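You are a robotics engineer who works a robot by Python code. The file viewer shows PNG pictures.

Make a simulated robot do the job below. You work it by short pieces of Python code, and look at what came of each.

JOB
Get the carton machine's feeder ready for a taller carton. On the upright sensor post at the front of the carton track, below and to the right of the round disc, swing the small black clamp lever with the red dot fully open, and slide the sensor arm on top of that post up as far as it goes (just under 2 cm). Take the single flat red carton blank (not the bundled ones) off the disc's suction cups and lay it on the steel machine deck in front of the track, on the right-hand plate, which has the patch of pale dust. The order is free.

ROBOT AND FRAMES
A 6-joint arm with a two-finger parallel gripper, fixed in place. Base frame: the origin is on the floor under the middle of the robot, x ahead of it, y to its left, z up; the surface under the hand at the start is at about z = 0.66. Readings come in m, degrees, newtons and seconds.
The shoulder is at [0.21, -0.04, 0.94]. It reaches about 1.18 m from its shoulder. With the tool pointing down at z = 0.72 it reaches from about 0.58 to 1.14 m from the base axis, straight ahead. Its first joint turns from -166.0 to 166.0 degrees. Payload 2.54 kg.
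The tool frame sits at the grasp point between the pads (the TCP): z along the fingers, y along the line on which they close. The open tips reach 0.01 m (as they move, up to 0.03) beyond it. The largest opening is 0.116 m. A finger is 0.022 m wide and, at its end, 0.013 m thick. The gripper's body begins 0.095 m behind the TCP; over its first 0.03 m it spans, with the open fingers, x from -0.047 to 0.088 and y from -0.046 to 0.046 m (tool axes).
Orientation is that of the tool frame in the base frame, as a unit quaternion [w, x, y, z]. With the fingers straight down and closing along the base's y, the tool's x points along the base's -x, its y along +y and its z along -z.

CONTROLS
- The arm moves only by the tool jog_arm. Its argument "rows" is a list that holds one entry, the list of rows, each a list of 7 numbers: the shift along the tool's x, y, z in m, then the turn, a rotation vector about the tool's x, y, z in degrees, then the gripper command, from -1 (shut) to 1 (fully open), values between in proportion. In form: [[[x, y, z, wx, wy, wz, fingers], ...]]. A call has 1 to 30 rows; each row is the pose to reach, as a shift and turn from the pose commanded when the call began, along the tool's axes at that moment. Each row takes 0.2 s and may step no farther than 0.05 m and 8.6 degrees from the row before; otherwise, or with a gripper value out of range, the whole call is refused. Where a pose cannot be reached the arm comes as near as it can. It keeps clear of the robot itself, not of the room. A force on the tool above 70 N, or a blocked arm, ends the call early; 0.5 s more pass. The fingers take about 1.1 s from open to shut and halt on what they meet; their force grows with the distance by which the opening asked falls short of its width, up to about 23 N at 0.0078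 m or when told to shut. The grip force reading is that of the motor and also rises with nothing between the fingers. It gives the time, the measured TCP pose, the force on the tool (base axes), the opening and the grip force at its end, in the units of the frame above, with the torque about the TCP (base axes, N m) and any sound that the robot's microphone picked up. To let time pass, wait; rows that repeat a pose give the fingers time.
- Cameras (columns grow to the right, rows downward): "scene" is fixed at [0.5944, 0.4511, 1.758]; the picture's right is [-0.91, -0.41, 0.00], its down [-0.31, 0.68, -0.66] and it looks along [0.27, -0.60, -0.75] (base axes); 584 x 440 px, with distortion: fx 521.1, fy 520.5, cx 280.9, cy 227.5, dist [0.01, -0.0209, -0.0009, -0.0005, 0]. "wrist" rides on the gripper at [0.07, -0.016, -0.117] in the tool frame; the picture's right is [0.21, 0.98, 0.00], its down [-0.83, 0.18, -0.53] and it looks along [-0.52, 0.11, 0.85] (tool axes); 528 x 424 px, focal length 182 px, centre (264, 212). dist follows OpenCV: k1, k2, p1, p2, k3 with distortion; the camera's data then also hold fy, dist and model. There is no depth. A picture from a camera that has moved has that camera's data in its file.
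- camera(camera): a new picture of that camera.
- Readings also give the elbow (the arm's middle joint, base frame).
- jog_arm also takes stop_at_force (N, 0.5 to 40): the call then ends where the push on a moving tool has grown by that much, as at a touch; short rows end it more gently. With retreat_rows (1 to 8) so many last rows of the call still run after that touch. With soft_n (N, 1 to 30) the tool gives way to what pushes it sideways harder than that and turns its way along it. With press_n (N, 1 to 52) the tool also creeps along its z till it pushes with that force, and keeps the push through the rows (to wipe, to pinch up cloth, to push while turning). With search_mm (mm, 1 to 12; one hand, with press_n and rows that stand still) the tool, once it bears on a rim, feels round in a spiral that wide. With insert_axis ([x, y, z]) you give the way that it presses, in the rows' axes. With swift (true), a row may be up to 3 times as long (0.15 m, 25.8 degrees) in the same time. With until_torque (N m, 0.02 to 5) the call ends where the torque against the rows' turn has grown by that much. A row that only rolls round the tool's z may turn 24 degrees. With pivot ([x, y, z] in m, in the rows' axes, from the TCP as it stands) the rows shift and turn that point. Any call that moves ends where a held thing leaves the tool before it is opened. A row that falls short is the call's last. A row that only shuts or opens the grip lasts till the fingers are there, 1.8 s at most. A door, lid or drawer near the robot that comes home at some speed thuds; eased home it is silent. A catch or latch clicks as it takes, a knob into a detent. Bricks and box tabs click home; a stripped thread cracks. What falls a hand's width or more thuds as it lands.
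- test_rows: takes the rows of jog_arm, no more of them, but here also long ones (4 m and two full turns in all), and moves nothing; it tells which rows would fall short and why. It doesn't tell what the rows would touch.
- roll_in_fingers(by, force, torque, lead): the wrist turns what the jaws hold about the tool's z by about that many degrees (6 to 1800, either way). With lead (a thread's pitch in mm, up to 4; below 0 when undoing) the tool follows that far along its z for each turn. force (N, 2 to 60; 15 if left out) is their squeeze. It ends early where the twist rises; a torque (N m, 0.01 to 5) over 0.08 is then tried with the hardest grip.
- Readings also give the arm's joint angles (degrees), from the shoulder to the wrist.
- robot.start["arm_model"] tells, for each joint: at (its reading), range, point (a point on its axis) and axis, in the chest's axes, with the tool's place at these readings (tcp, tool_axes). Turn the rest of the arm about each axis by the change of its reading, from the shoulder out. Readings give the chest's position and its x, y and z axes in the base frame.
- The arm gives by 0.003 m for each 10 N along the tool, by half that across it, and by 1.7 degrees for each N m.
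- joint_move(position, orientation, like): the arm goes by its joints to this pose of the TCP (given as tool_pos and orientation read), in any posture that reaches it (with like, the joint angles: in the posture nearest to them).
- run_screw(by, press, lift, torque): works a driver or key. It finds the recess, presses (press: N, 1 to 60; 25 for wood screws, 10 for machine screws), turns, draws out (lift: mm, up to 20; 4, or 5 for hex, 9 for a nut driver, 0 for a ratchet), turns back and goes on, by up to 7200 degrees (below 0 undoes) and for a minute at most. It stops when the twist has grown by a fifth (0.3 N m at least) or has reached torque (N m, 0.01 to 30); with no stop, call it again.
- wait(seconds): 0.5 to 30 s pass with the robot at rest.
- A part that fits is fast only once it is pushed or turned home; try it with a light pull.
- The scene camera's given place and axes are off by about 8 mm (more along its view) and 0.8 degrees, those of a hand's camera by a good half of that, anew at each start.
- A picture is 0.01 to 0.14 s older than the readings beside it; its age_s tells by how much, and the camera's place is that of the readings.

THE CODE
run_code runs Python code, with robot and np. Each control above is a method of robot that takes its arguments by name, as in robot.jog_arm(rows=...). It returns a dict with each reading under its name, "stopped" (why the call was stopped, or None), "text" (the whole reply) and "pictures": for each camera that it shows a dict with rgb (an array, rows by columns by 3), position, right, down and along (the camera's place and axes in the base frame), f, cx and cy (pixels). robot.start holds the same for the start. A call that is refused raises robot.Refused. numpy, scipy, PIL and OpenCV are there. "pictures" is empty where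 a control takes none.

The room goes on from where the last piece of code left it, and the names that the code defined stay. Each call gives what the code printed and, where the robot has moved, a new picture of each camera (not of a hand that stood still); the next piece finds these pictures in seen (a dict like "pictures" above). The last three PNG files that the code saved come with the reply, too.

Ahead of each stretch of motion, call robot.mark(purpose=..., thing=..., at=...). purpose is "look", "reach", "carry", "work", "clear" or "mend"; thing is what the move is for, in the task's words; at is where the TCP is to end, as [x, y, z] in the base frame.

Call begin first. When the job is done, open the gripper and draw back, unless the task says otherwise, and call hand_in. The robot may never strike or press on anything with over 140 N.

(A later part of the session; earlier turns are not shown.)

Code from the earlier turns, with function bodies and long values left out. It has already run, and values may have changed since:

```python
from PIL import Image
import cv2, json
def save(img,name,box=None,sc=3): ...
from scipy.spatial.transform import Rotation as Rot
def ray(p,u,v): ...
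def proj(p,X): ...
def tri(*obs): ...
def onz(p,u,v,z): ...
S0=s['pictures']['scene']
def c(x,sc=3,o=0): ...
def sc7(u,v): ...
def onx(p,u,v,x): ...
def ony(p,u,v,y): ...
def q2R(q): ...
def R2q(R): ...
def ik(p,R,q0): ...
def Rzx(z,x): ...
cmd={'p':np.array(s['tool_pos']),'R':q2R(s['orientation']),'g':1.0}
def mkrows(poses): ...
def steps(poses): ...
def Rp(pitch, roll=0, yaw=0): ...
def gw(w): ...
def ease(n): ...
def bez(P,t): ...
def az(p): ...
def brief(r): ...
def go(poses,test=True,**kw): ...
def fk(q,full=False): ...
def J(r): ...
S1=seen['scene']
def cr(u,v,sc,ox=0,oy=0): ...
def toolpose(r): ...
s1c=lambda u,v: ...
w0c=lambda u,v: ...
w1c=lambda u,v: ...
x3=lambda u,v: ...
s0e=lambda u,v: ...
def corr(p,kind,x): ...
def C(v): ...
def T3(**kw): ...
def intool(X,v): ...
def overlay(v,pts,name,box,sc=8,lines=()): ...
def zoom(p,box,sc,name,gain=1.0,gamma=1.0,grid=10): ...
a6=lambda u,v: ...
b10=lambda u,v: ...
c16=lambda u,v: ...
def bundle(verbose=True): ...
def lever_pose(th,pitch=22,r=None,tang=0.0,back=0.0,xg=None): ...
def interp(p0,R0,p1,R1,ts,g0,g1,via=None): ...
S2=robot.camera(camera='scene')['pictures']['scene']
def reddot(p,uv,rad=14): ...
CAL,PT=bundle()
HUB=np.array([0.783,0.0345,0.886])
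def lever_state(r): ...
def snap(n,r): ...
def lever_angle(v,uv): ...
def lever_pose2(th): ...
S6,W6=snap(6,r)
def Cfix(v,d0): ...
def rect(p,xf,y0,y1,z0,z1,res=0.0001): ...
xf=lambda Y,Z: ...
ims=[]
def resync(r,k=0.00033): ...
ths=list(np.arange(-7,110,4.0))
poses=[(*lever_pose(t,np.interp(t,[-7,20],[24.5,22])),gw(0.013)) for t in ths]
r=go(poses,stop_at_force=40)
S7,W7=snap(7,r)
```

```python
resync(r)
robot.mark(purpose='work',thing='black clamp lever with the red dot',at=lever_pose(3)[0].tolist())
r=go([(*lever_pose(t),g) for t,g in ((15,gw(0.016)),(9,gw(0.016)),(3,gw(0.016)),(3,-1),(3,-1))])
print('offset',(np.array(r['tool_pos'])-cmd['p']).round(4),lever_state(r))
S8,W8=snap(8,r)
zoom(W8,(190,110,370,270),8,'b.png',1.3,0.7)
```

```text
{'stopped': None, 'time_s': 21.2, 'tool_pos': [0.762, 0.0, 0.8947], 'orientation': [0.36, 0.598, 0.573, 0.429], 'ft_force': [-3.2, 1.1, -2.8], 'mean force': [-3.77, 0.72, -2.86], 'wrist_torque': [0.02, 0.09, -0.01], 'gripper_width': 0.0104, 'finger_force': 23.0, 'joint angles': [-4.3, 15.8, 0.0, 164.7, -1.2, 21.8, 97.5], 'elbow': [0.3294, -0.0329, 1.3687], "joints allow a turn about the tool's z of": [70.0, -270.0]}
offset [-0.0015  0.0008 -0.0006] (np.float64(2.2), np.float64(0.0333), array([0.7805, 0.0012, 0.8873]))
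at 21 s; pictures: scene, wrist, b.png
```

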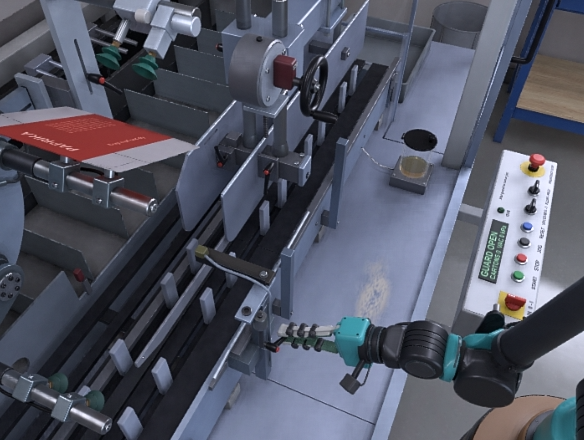

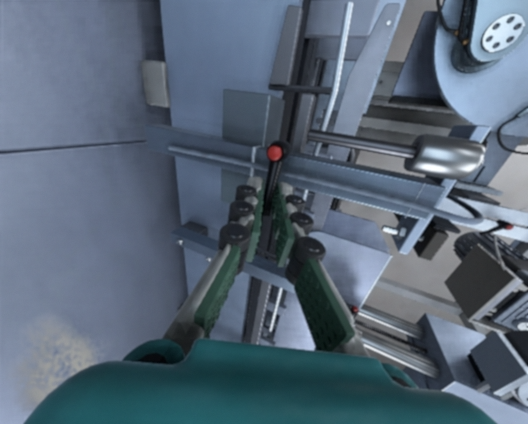

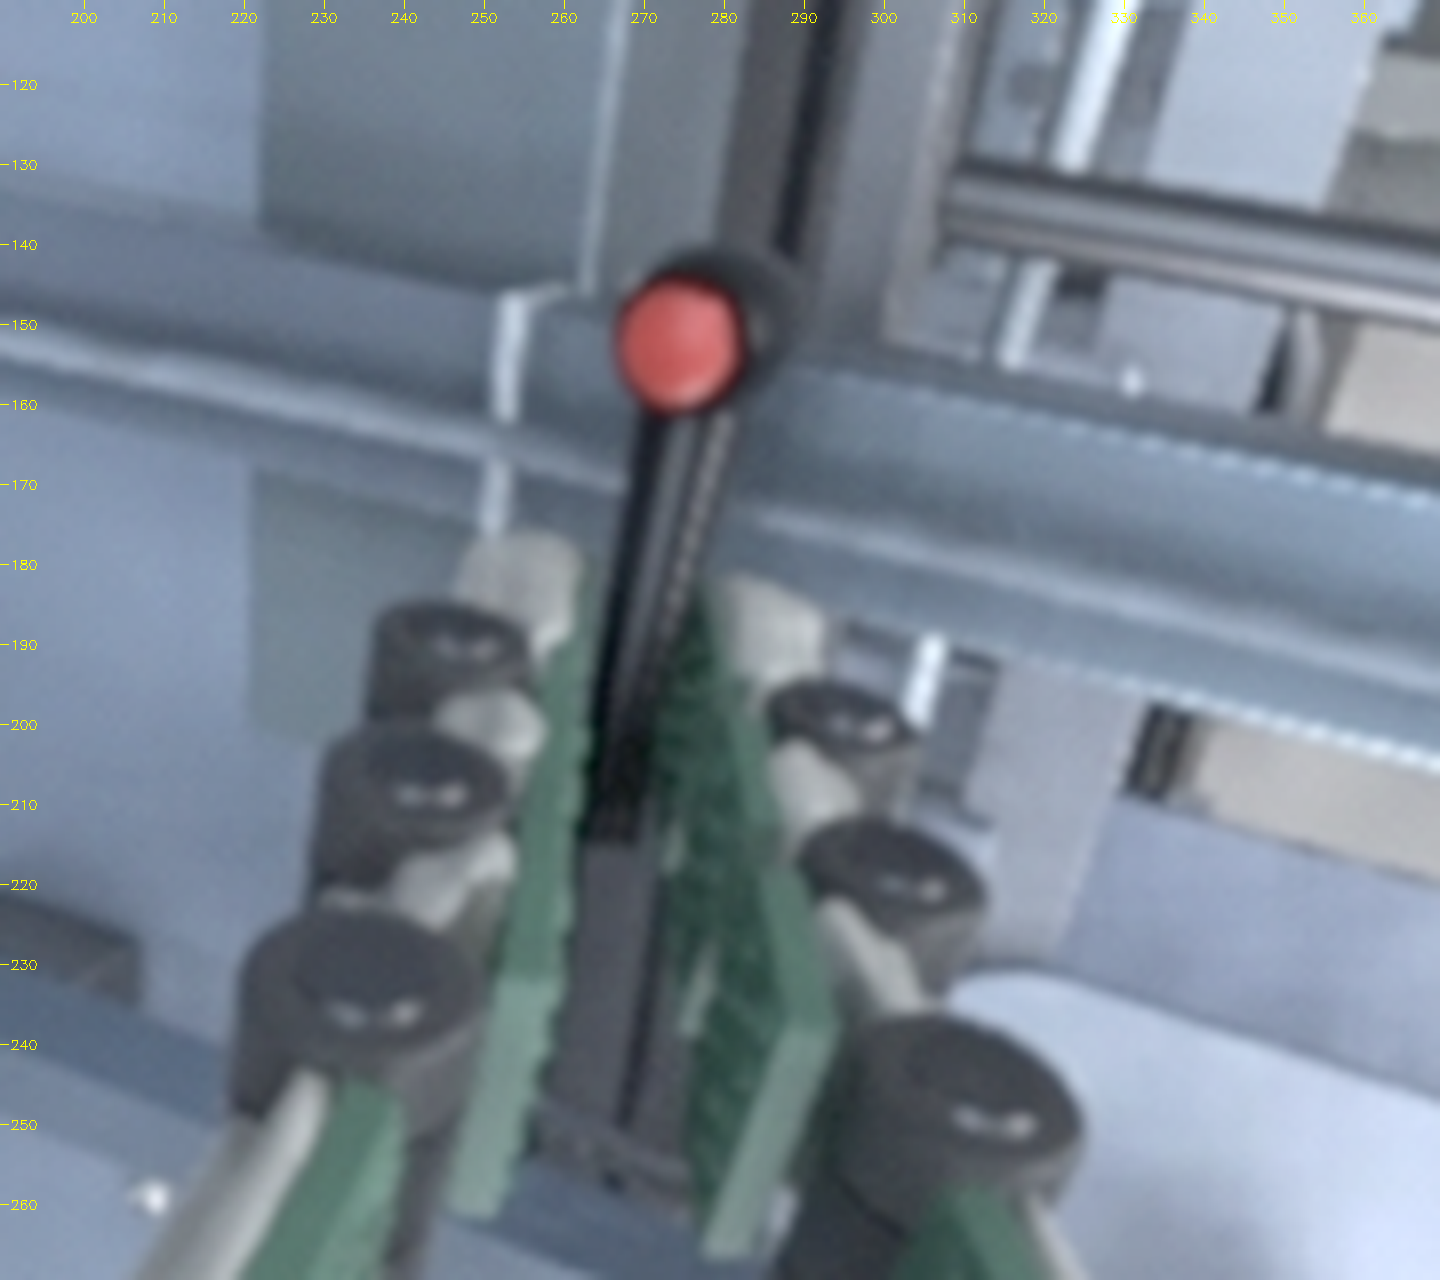

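```python
p0=cmd['p'].copy();R0=cmd['R'].copy();dv=np.array([-0.95,0.3,0])
poses=[(p0+dv*0.002*i,R0,-1) for i in range(1,9)]
r=go(poses,stop_at_force=18)
print(lever_state(r))
S9,W9=snap(9,r)
zoom(W9,(190,110,370,270),8,'b.png',1.3,0.7)
zoom(S9,(240,290,350,380),12,'c.png',1.1,0.8)
```

```text
{'stopped': "stopped in row 6: the force on the tool changed by as much as was asked; the commanded pose now lies on the row's line, as far along as the tool got", 'time_s': 22.9, 'tool_pos': [0.7619, 0.0001, 0.8945], 'orientation': [0.362, 0.599, 0.57, 0.43], 'ft_force': [2.1, -0.9, -0.2], 'wrist_torque': [0.06, 0.03, -0.07], 'gripper_width': 0.0104, 'finger_force': 22.8, 'joint angles': [-4.5, 16.0, 0.0, 165.1, -2.4, 21.5, 98.9], 'elbow': [0.3326, -0.0285, 1.37], "joints allow a turn about the tool's z of": [70.0, -270.0], 'stopped in row 6': "the force on the tool changed by as much as was asked; the commanded pose now lies on the row's line, as far along as the tool got"}
(np.float64(2.0), np.float64(0.0333), array([0.7805, 0.0012, 0.8871]))
at 23 s; pictures: scene, wrist, b.png, c.png
```

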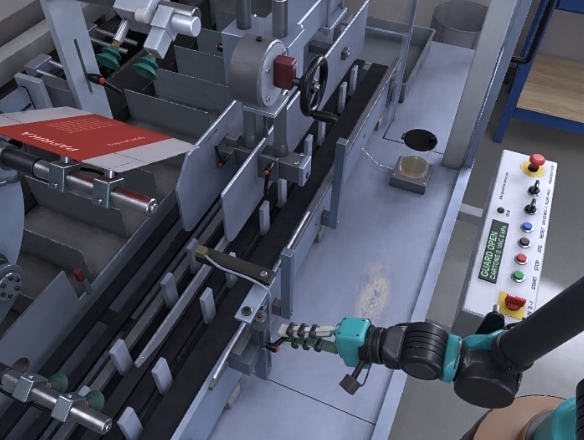

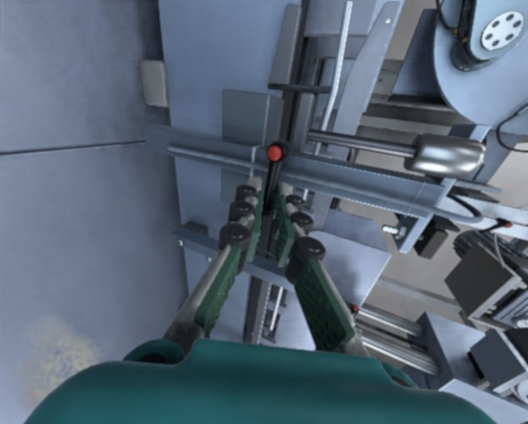

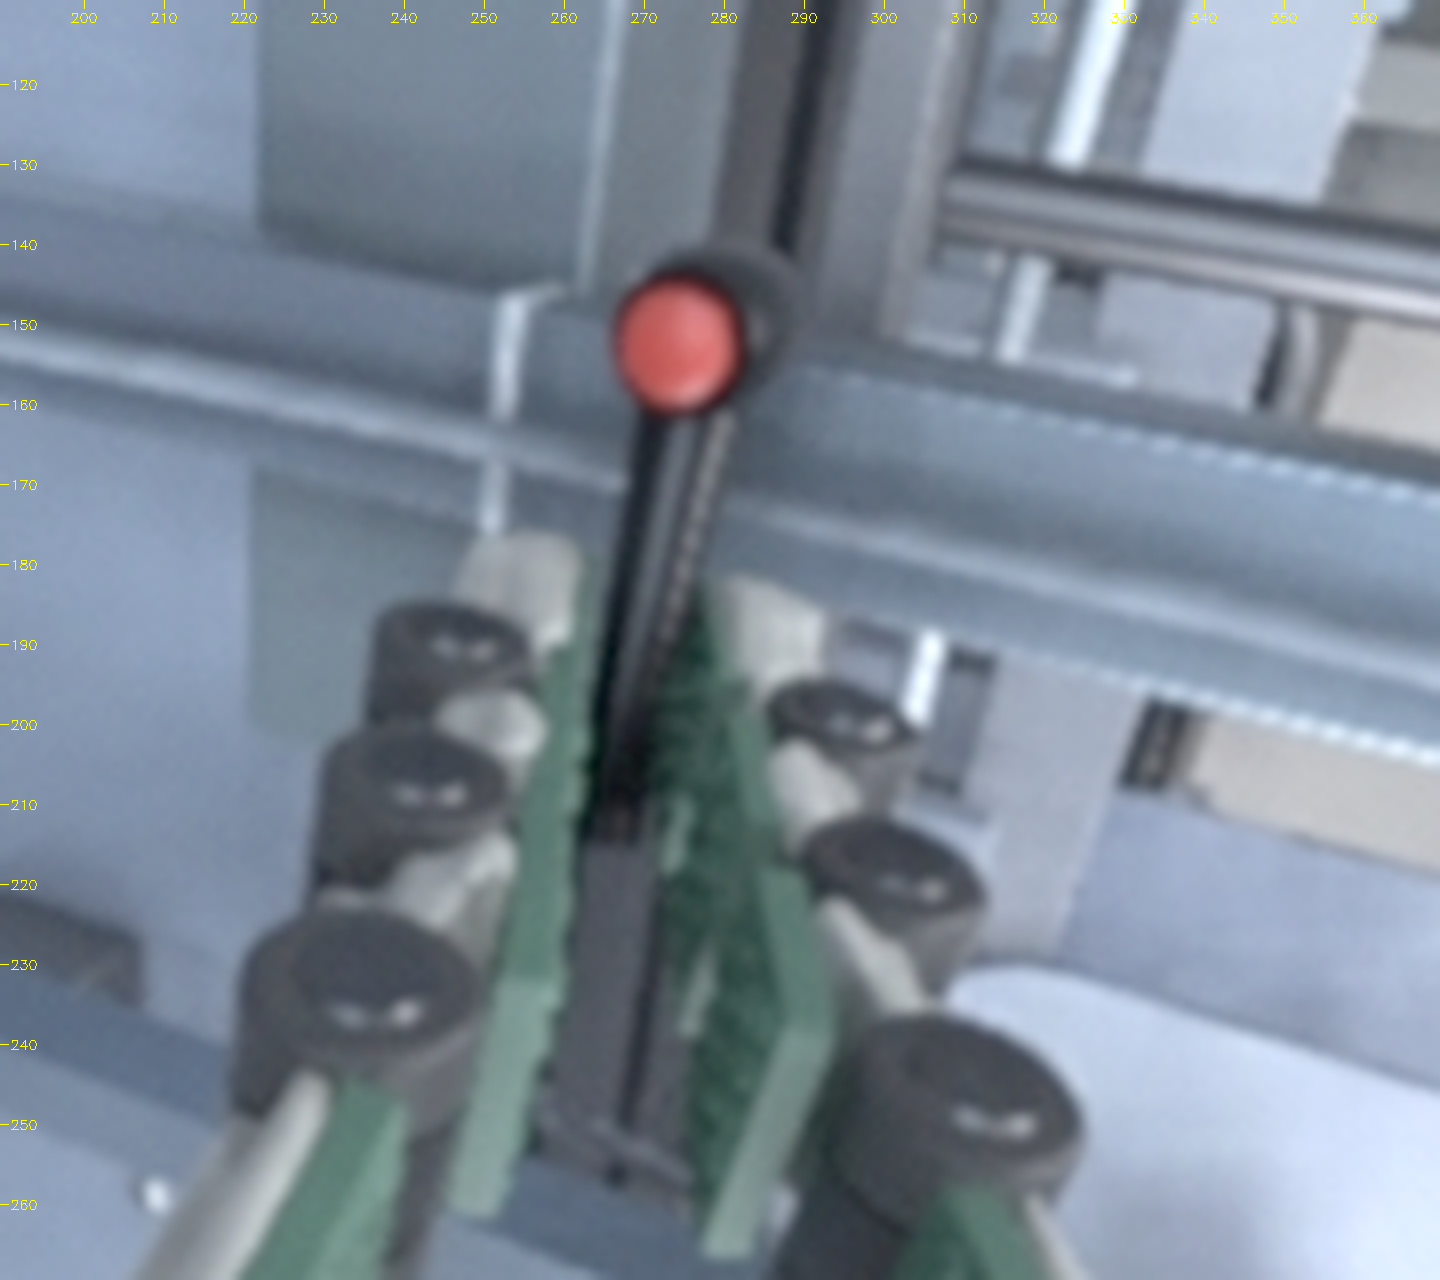

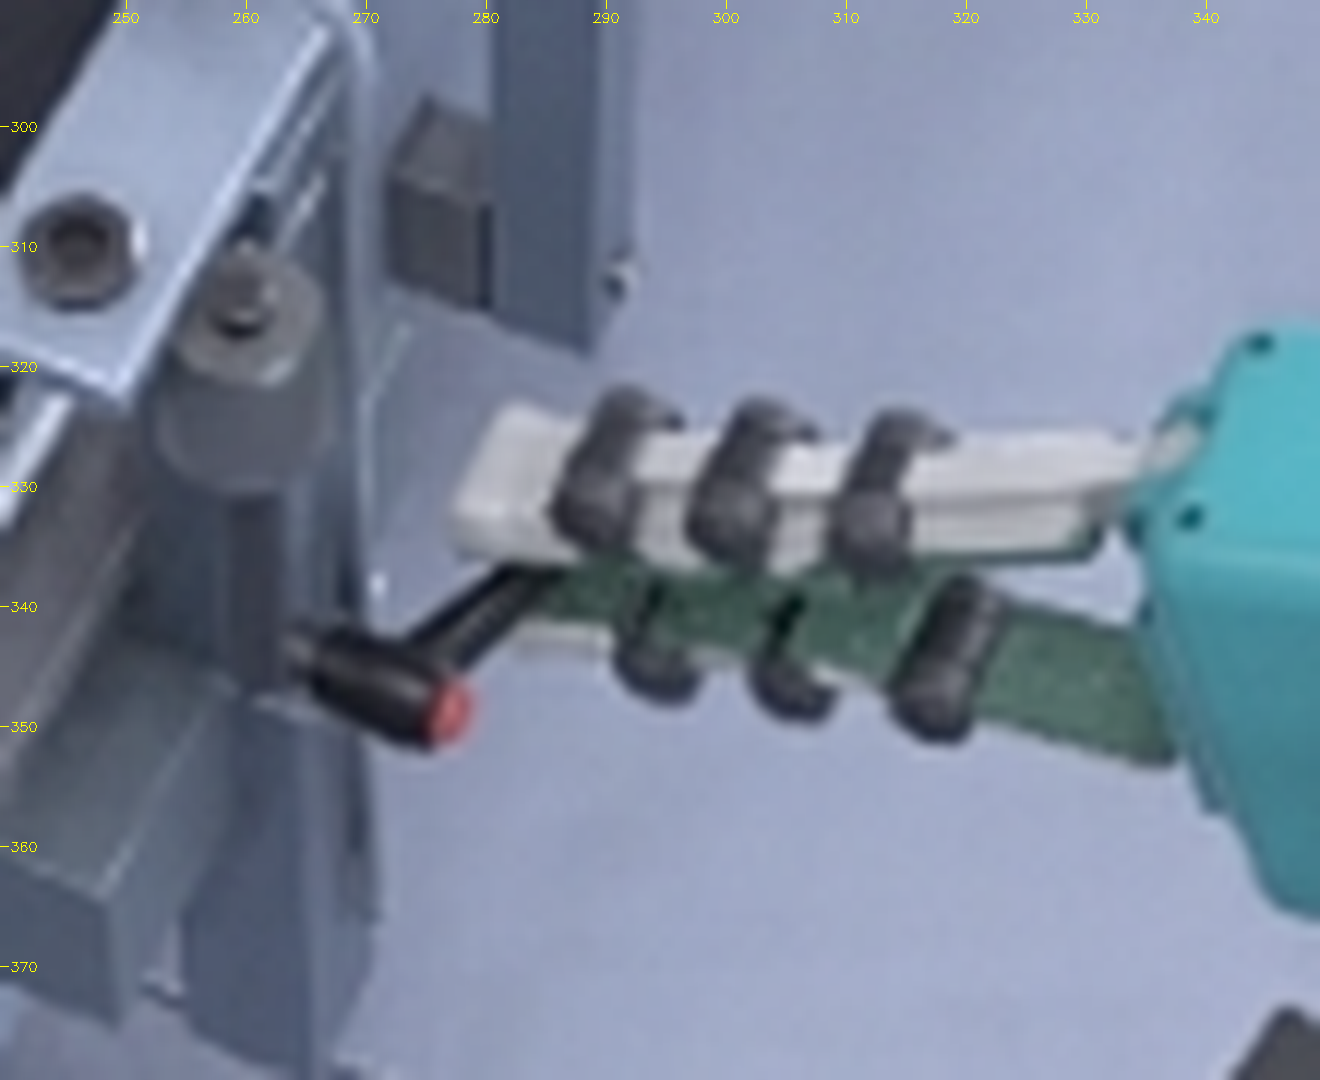

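```python
resync(r);RG=0.0333;XG=0.7805
ths=list(np.arange(0,-95,-3.5))
poses=[(*lever_pose2(t),-1) for t in ths]
print(len(poses),steps(poses))
robot.mark(purpose='work',thing='black clamp lever with the red dot',at=poses[-1][0].tolist())
r=go(poses,stop_at_force=40)
print(lever_state(r))
S10,W10=snap(10,r)
zoom(W10,(190,110,370,270),8,'b.png',1.3,0.7)
zoom(S10,(240,290,350,380),12,'c.png',1.1,0.8)
```

```text
28 [2.000e-03 3.611e+00]
{'stopped': "stopped in row 9: the force on the tool changed by as much as was asked; the commanded pose now lies on the row's line, as far along as the tool got", 'time_s': 25.3, 'tool_pos': [0.7614, 0.0018, 0.894], 'orientation': [0.252, 0.713, 0.462, 0.463], 'ft_force': [-1.6, -0.5, -0.5], 'wrist_torque': [-0.36, 0.16, 0.21], 'gripper_width': 0.0154, 'finger_force': 22.4, 'joint angles': [-4.3, 12.8, 0.0, 160.0, 0.3, 26.3, 118.1], 'elbow': [0.3076, -0.0329, 1.3721], "joints allow a turn about the tool's z of": [50.0, -290.0], 'stopped in row 9': "the force on the tool changed by as much as was asked; the commanded pose now lies on the row's line, as far along as the tool got"}
(np.float64(-1.6), np.float64(0.0313), array([0.7793, 0.0032, 0.8851]))
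at 25 s; pictures: scene, wrist, b.png, c.png
```

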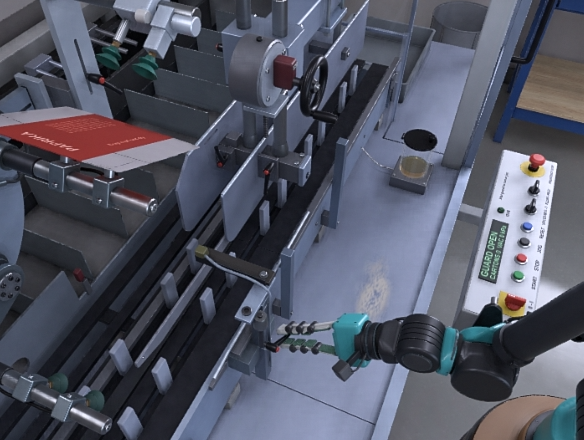

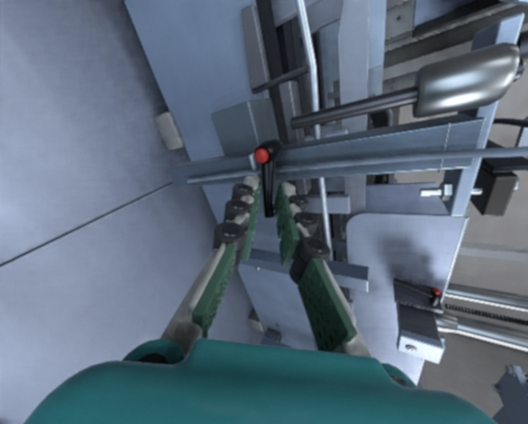

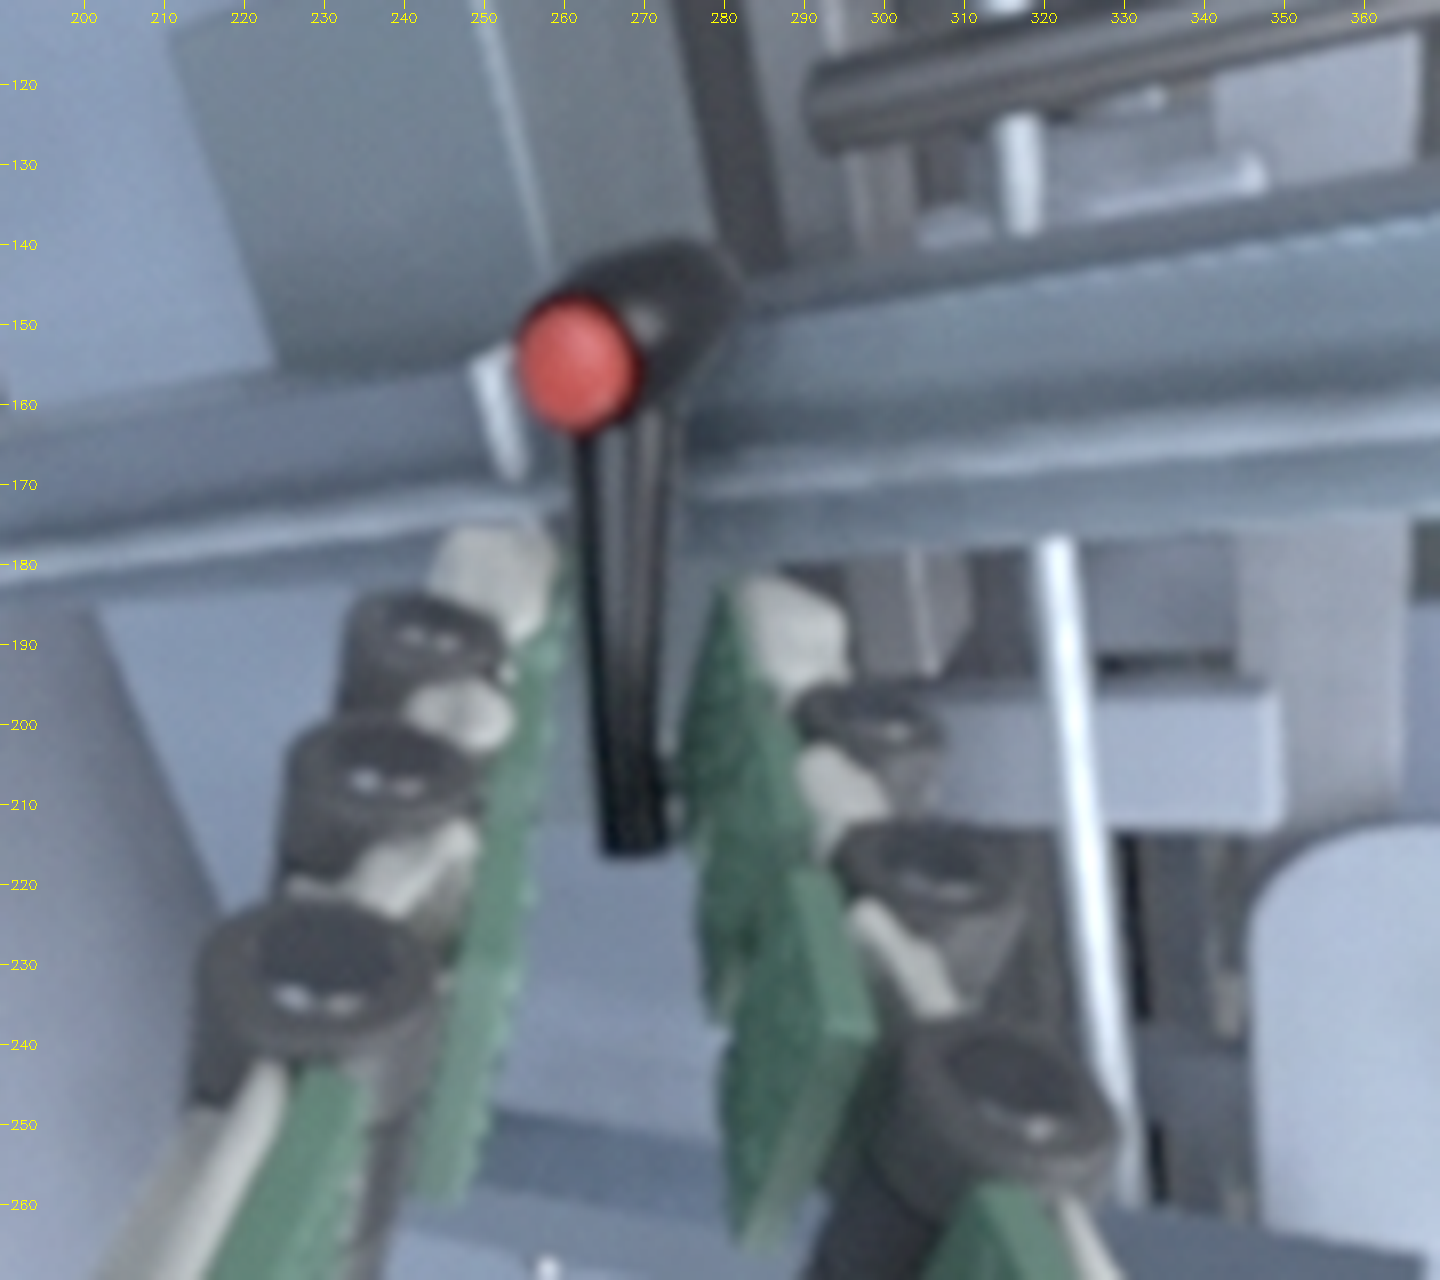

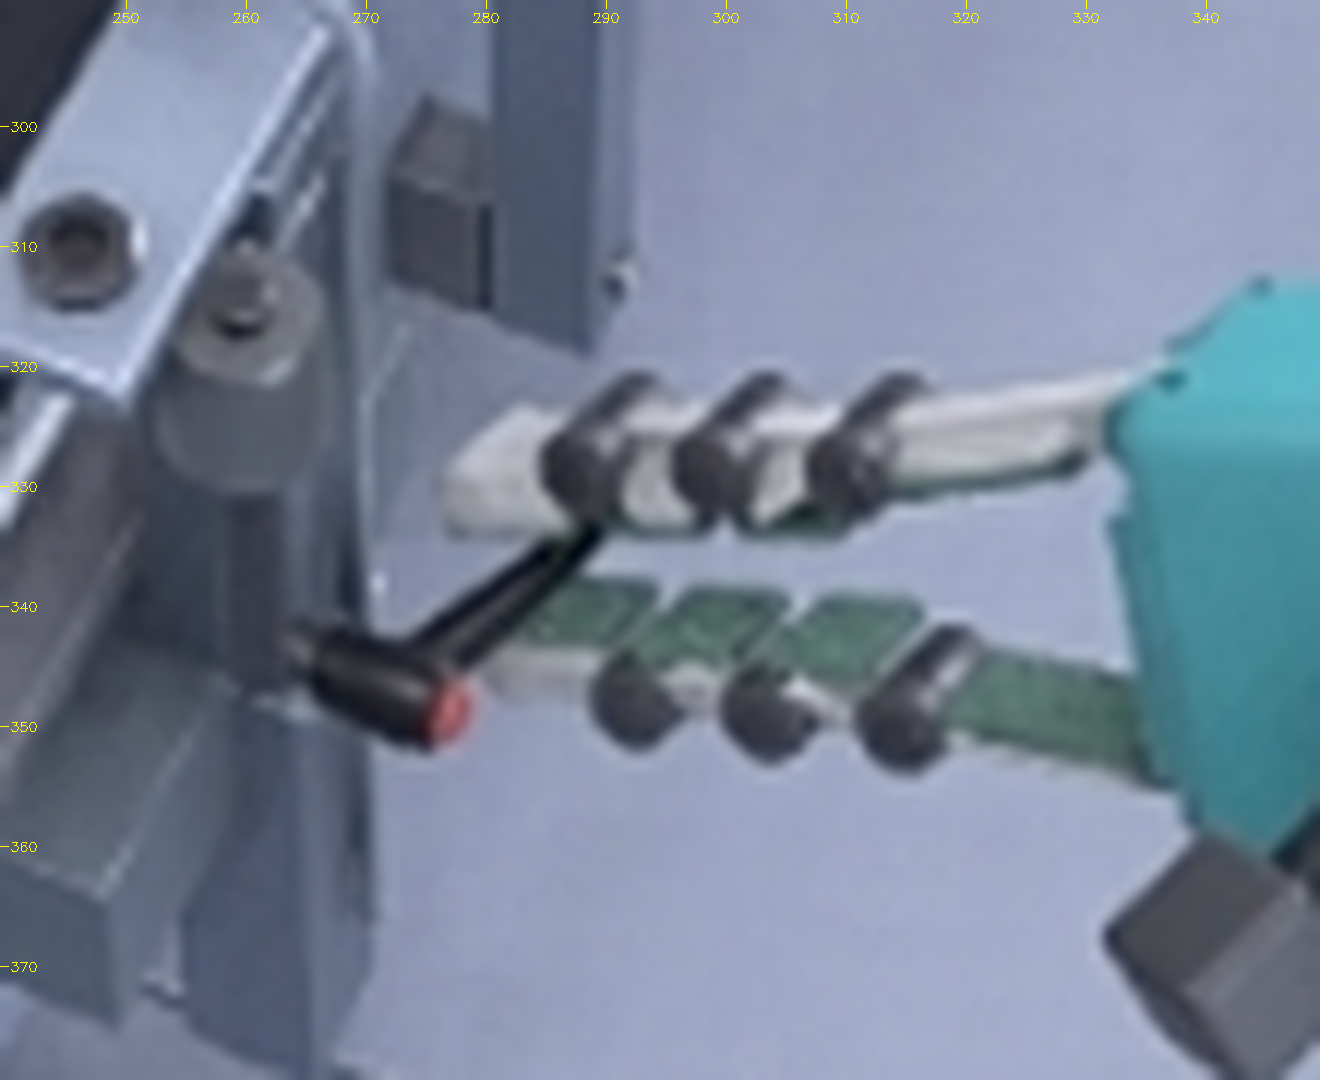

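```python
resync(r)
def lp(phi,tang,ori,pitch=23):
    p,R=lever_pose(phi,pitch,tang=tang);G=p+0.02*R[:,2]
    _,R=lever_pose(ori,pitch);return G-0.02*R[:,2],R
def hubtorque(r):
    F=np.array(r.get('mean force',r['ft_force']));T=np.array(r['wrist_torque'])+np.cross(np.array(r['tool_pos'])-HUB,F);return T.round(2)
poses=[(*lp(2,0,o,pi),-1) for o,pi in ((-12,25.5),(-5,24.5),(2,23.5))]+[(*lp(2,t,o),-1) for t,o in ((.002,5),(.004,7),(.006,9),(.008,10),(.010,11),(.012,12),(.013,12),(.013,12))]
print(steps(poses))
robot.mark(purpose='work',thing='black clamp lever with the red dot',at=lever_pose(90)[0].tolist())
r=go(poses)
print(lever_state(r),hubtorque(r))
S11,W11=snap(11,r)
zoom(W11,(190,110,370,270),8,'b.png',1.3,0.7)
zoom(S11,(240,290,350,380),12,'c.png',1.1,0.8)
```

```text
[3.000e-03 7.015e+00]
{'stopped': 'stopped in row 11: the held thing left the tool; the commanded pose is now the measured one', 'time_s': 27.7, 'tool_pos': [0.7624, 0.0031, 0.8953], 'orientation': [0.363, 0.574, 0.615, 0.402], 'ft_force': [0.0, 2.2, -2.3], 'wrist_torque': [0.34, 0.05, -0.1], 'gripper_width': 0.0131, 'finger_force': 22.7, 'joint angles': [-4.2, 13.7, 0.0, 161.6, 1.6, 24.5, 89.2], 'elbow': [0.3156, -0.0333, 1.3733], "joints allow a turn about the tool's z of": [80.0, -260.0], 'stopped in row 11': 'the held thing left the tool; the commanded pose is now the measured one'}
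(np.float64(2.0), np.float64(0.0299), array([0.7805, 0.0047, 0.887 ])) [ 0.39  0.   -0.15]
at 28 s; pictures: scene, wrist, b.png, c.png
```

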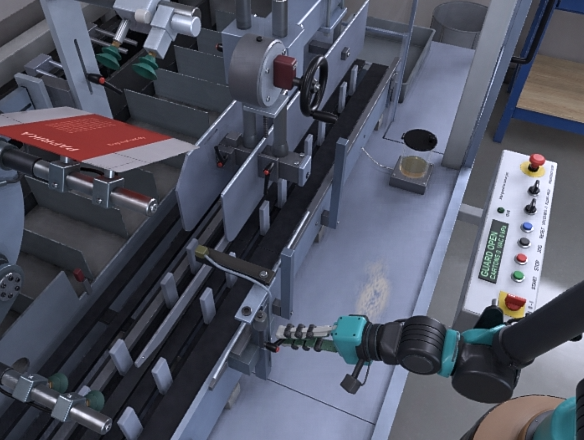

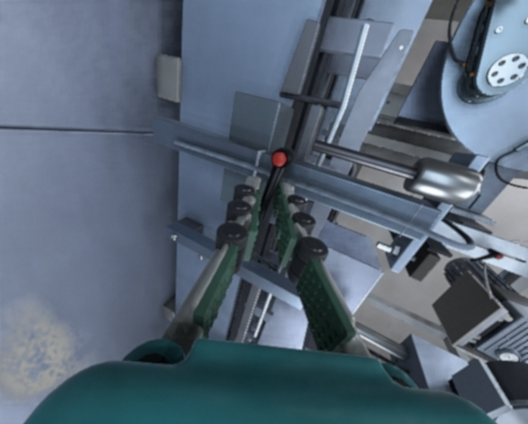

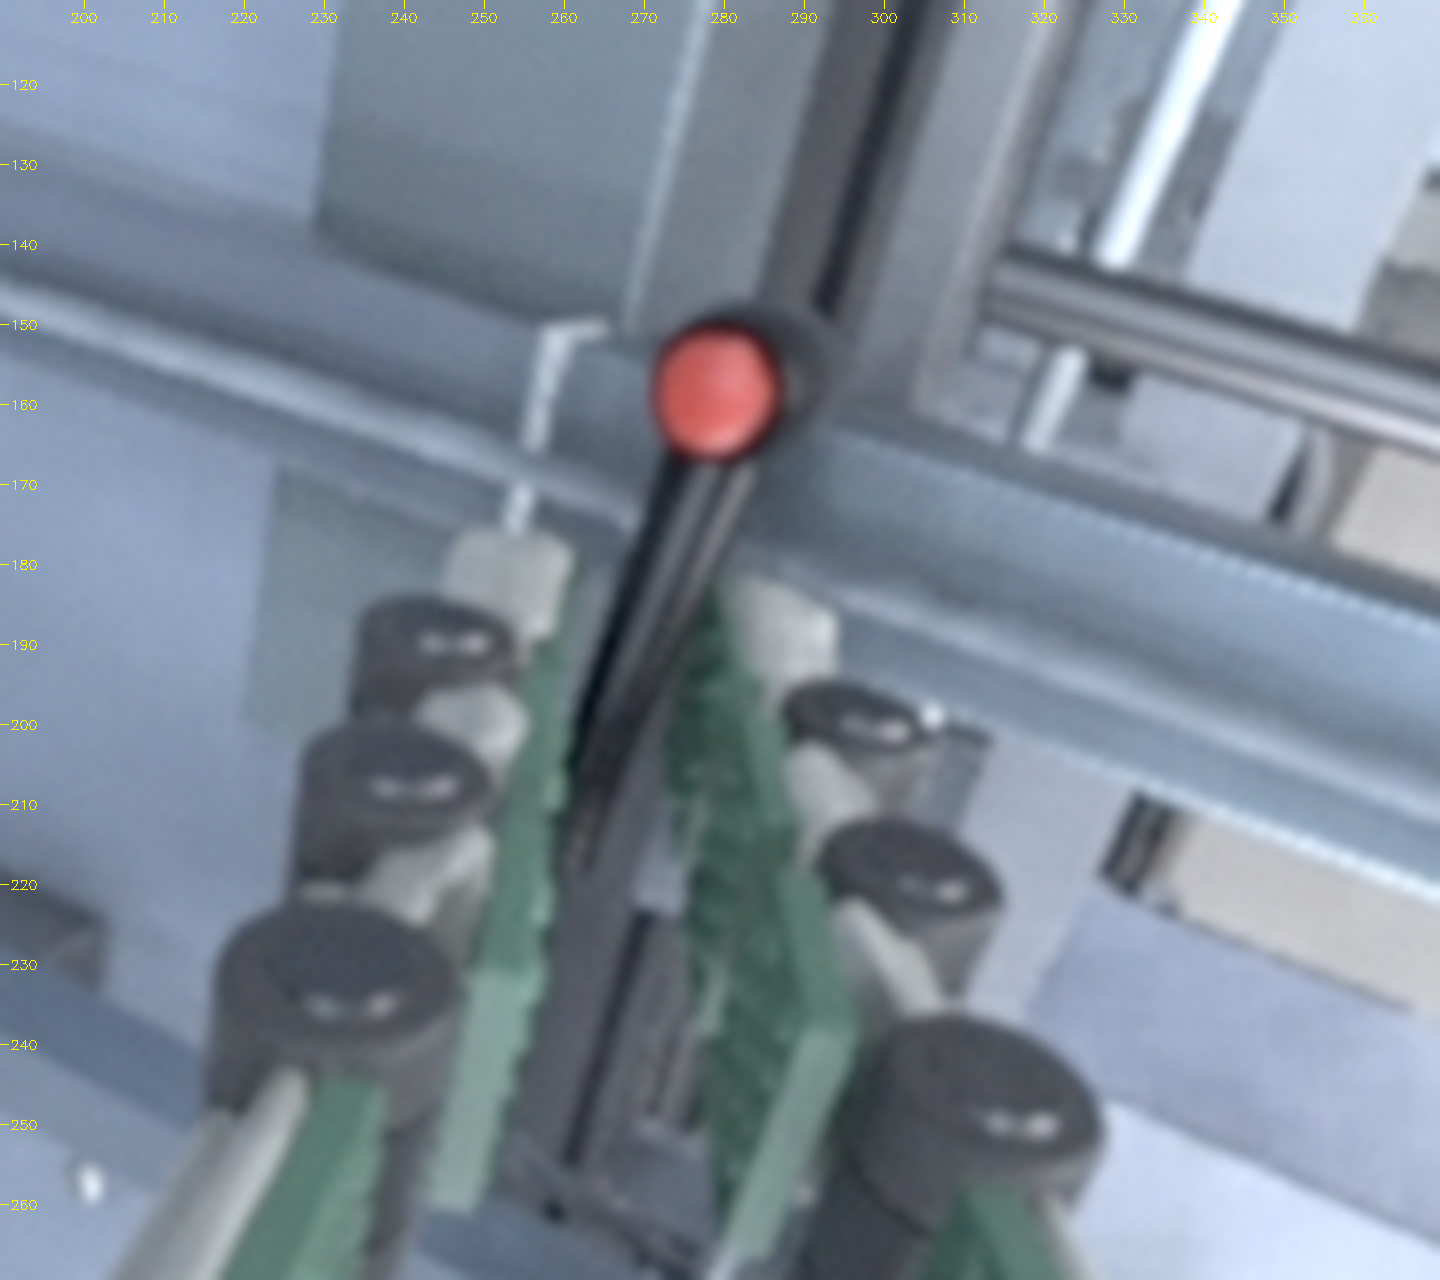

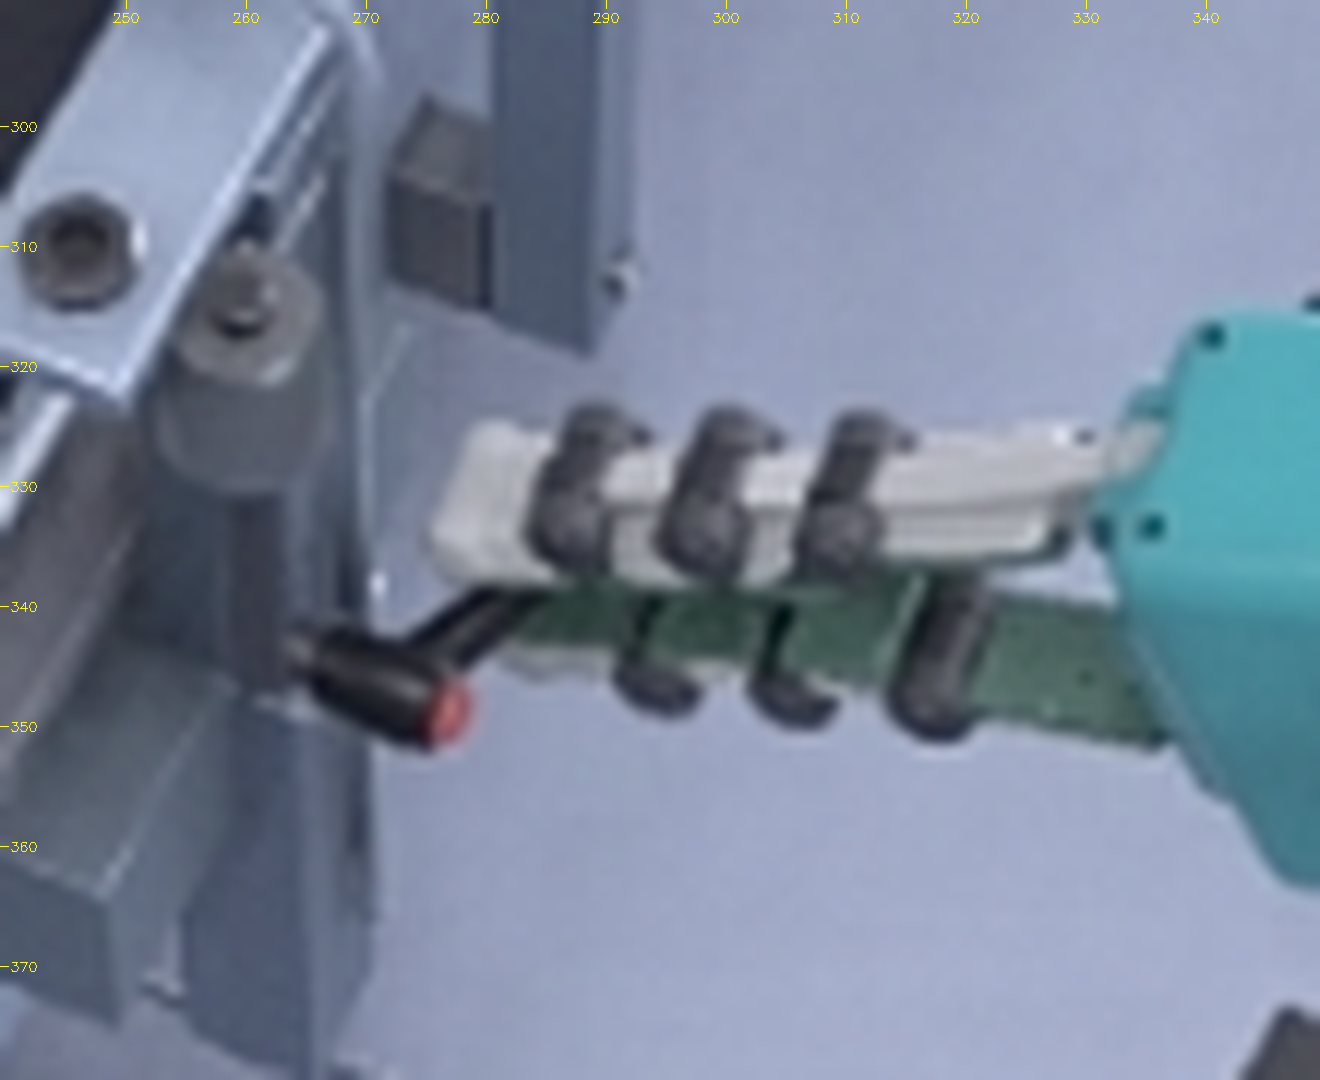

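```python
resync(r)
RG=0.0355;XG=0.7815
r=go([(*lp(2,0,6,23.5),gw(0.019)),(*lp(2,0,5,23),gw(0.019)),(*lp(2,0.001,6,23),gw(0.019))])
print('offset',(np.array(r['tool_pos'])-cmd['p']).round(4),lever_state(r),hubtorque(r))
off=np.array(r['tool_pos'])-cmd['p']
if np.linalg.norm(r['ft_force'])<2: cmd['p']=np.array(r['tool_pos'])
poses=[(*lp(2,t,o),gw(0.019)) for t,o in ((.004,7),(.007,8),(.010,9),(.013,9),(.016,9),(.018,9),(.020,9),(.020,9),(.020,9))]
r=go(poses)
print(lever_state(r),hubtorque(r))
S12,W12=snap(12,r)
zoom(W12,(190,110,370,270),8,'b.png',1.3,0.7)
zoom(S12,(240,290,350,380),12,'c.png',1.1,0.8)
```

```text
{'stopped': None, 'time_s': 28.8, 'tool_pos': [0.7635, -0.0025, 0.8979], 'orientation': [0.366, 0.587, 0.59, 0.417], 'ft_force': [0.0, 0.2, 0.0], 'wrist_torque': [0.0, 0.0, -0.04], 'gripper_width': 0.0187, 'finger_force': 0.0, 'joint angles': [-4.0, 14.8, 0.0, 163.4, -0.5, 22.5, 94.0], 'elbow': [0.3257, -0.0293, 1.3704], "joints allow a turn about the tool's z of": [80.0, -260.0]}
offset [ 0.0004 -0.0003  0.0018] (np.float64(6.7), np.float64(0.036), array([ 0.7819, -0.0013,  0.8902])) [-0.    0.   -0.04]
{'stopped': None, 'time_s': 30.6, 'tool_pos': [0.7649, -0.0012, 0.9041], 'orientation': [0.37, 0.579, 0.605, 0.402], 'ft_force': [-2.9, -5.0, -45.8], 'mean force': [-2.63, -4.48, -45.81], 'wrist_torque': [0.13, 0.41, -0.13], 'gripper_width': 0.0282, 'finger_force': 21.7, 'joint angles': [-4.2, 12.1, 0.0, 159.8, -1.2, 23.8, 92.4], 'elbow': [0.3027, -0.0333, 1.3728], "joints allow a turn about the tool's z of": [80.0, -260.0]}
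(np.float64(16.2), np.float64(0.036), array([ 0.7832, -0.    ,  0.896 ])) [ 1.85 -0.47 -0.14]
at 31 s; pictures: scene, wrist, b.png, c.png
```

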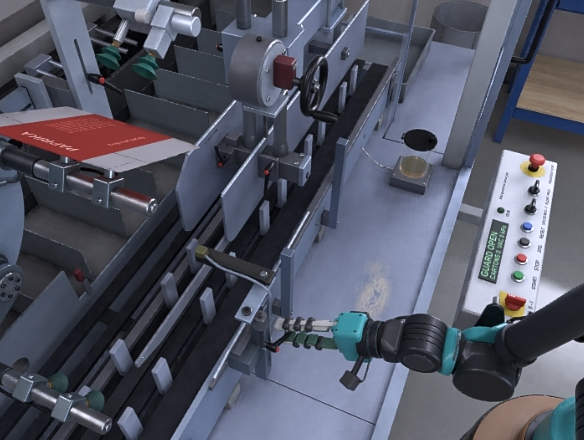

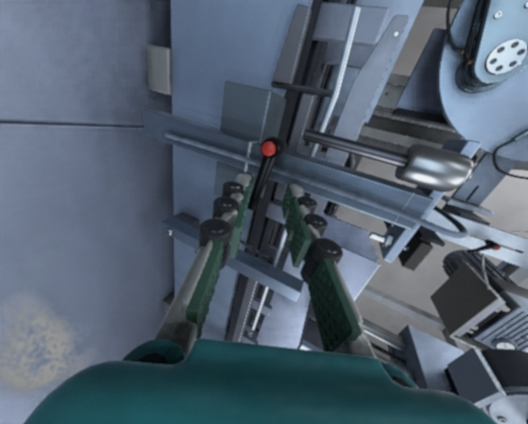

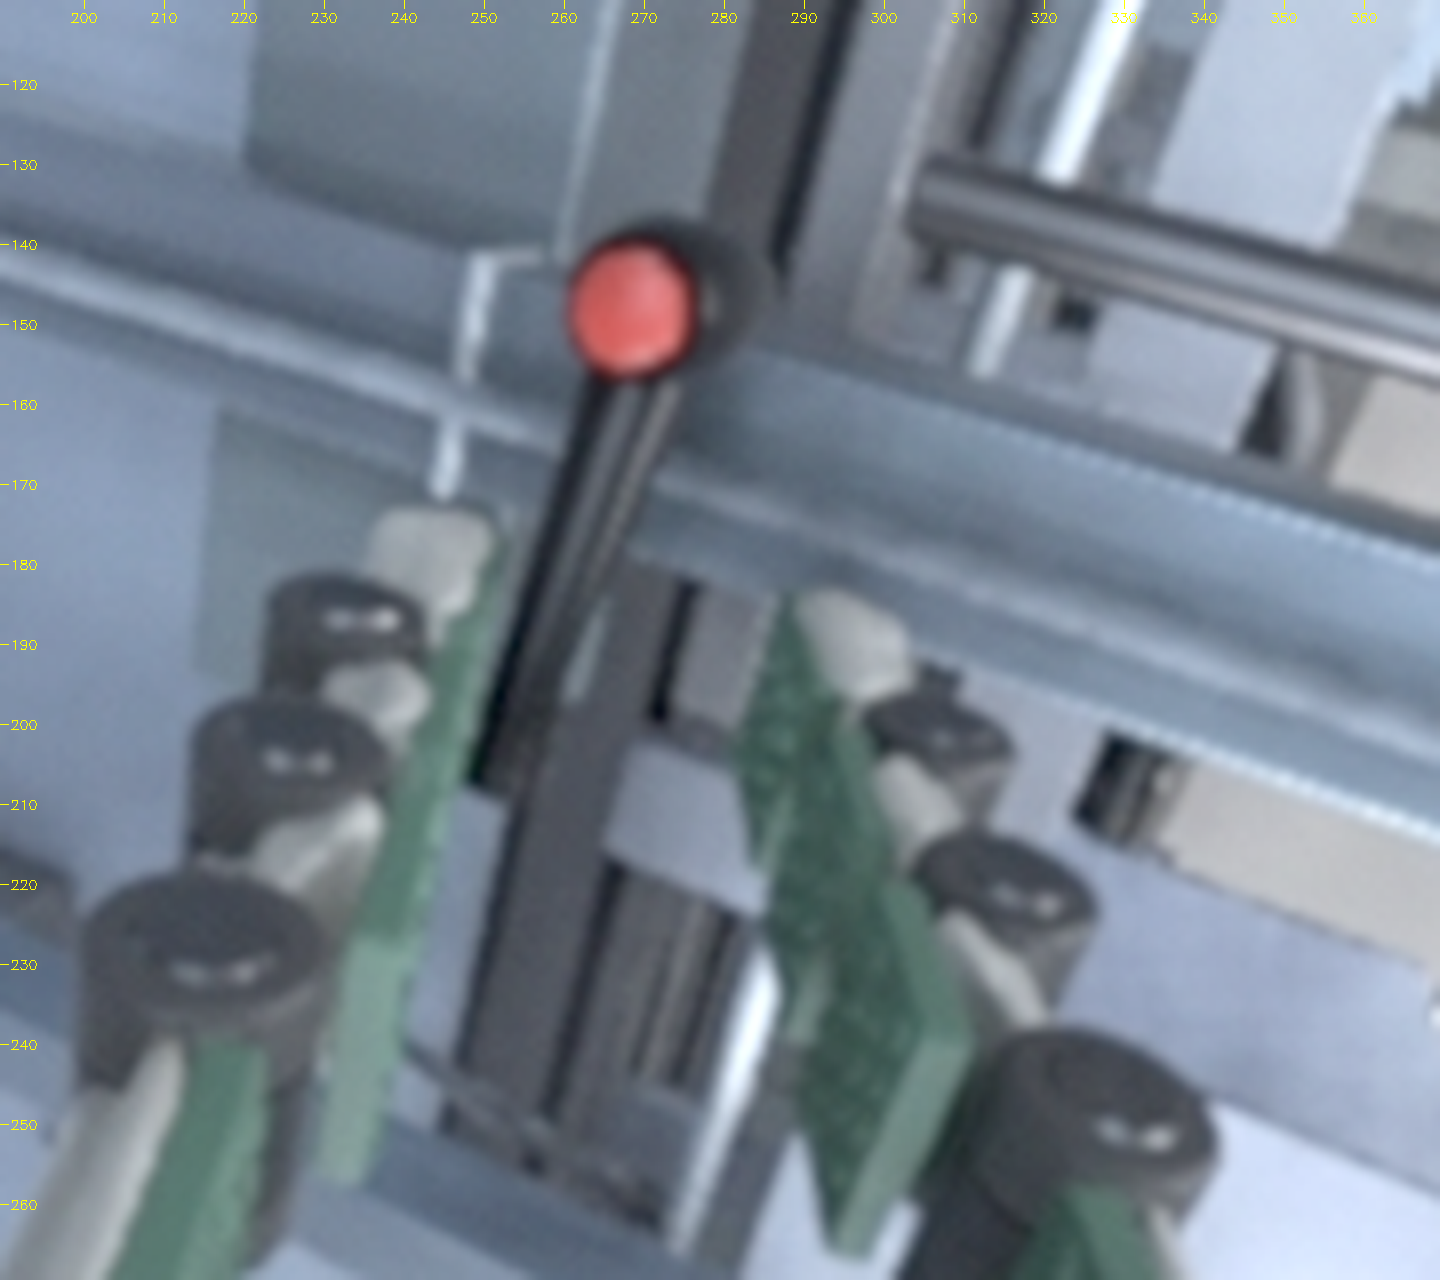

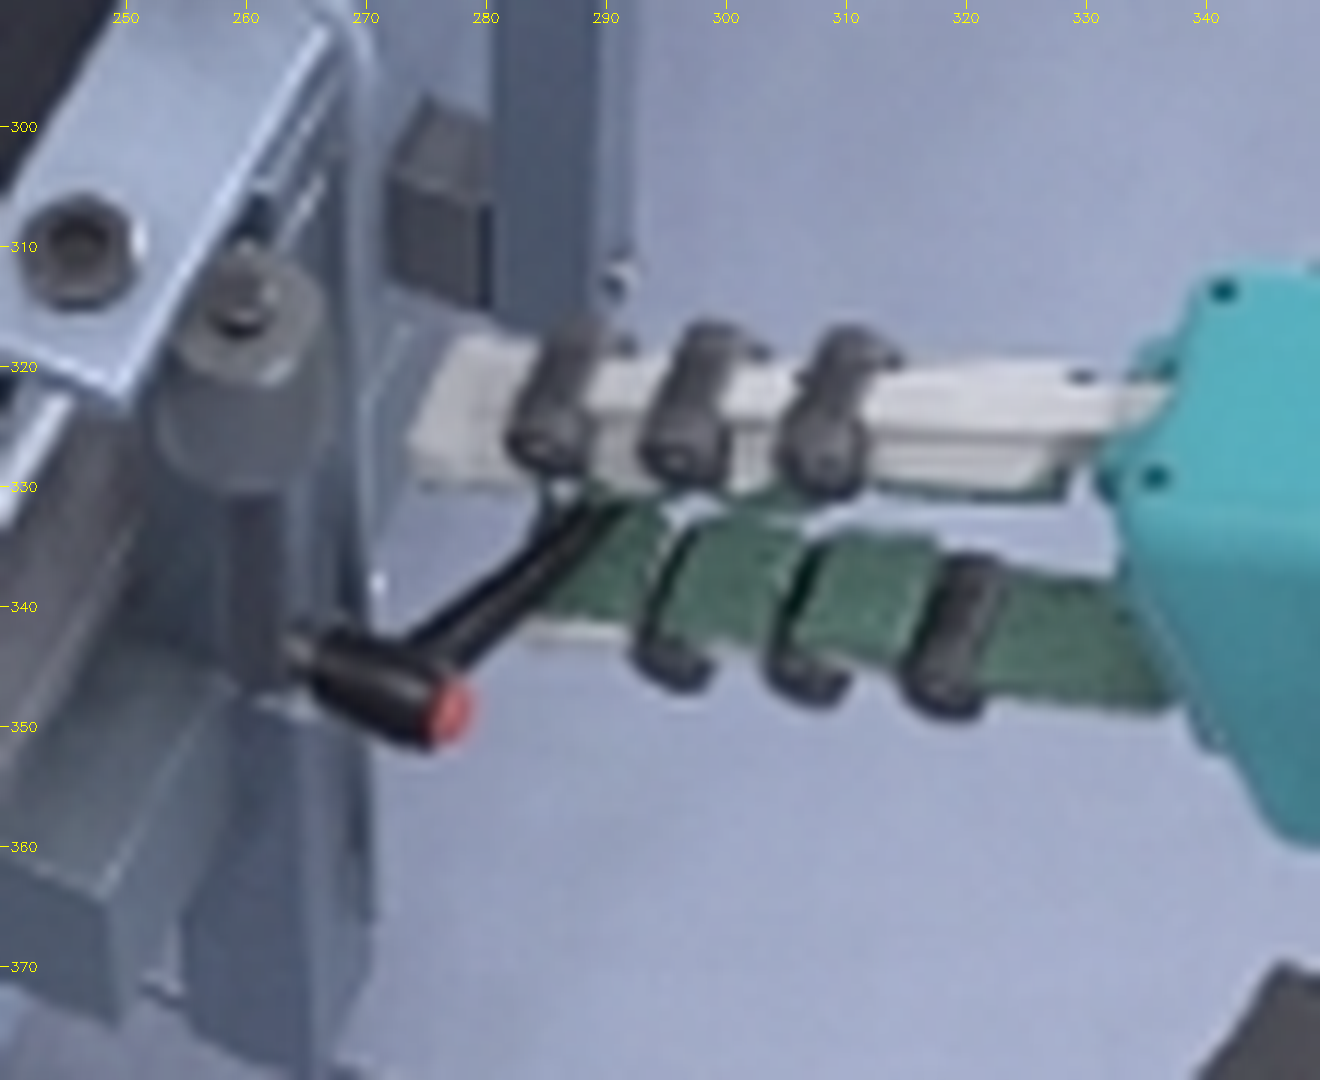

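```python
ims=[]
for v,d0 in (('W2',(273,157)),('W3',(275,154)),('W11',(279,158)),('W12',(268,148)),('W10',(261,155))):
    im=rect(Cfix(v,d0),lambda Y,Z:np.interp(np.hypot(Y-HUB[1],Z-HUB[2]),[0,0.006,0.0061,0.036,0.048],[0.783,0.783,0.790,0.778,0.7756]),0.05,-0.025,0.900,0.875);im=(np.clip(im/255*1.4,0,1)**0.7*255).astype('u1')
    cv2.line(im,(0,140),(750,140),(255,255,0),1);cv2.putText(im,v,(5,20),0,.7,(255,255,0),2);ims.append(im)
Image.fromarray(np.vstack(ims)).save('a.png')
A_=[np.array(Image.fromarray(p['rgb']).crop((262,325,298,357)).resize((576,512),Image.LANCZOS)) for p in (S1,S10,S12)]
Image.fromarray((np.clip(np.hstack(A_)/255*1.5,0,1)**0.7*255).astype('u1')).save('b.png')
for nm,p in (('S2',S2),('S12',S12)):
    zoom(p,(180,230,300,390),7,nm+'.png',1.1,0.8)
im=np.hstack([np.array(Image.open('S2.png')),np.array(Image.open('S12.png'))]);Image.fromarray(im).save('c.png')
Image.open('a.png').save('a.png');Image.open('b.png').save('b.png')
```

```text
at 31 s; pictures: c.png, a.png, b.png
```

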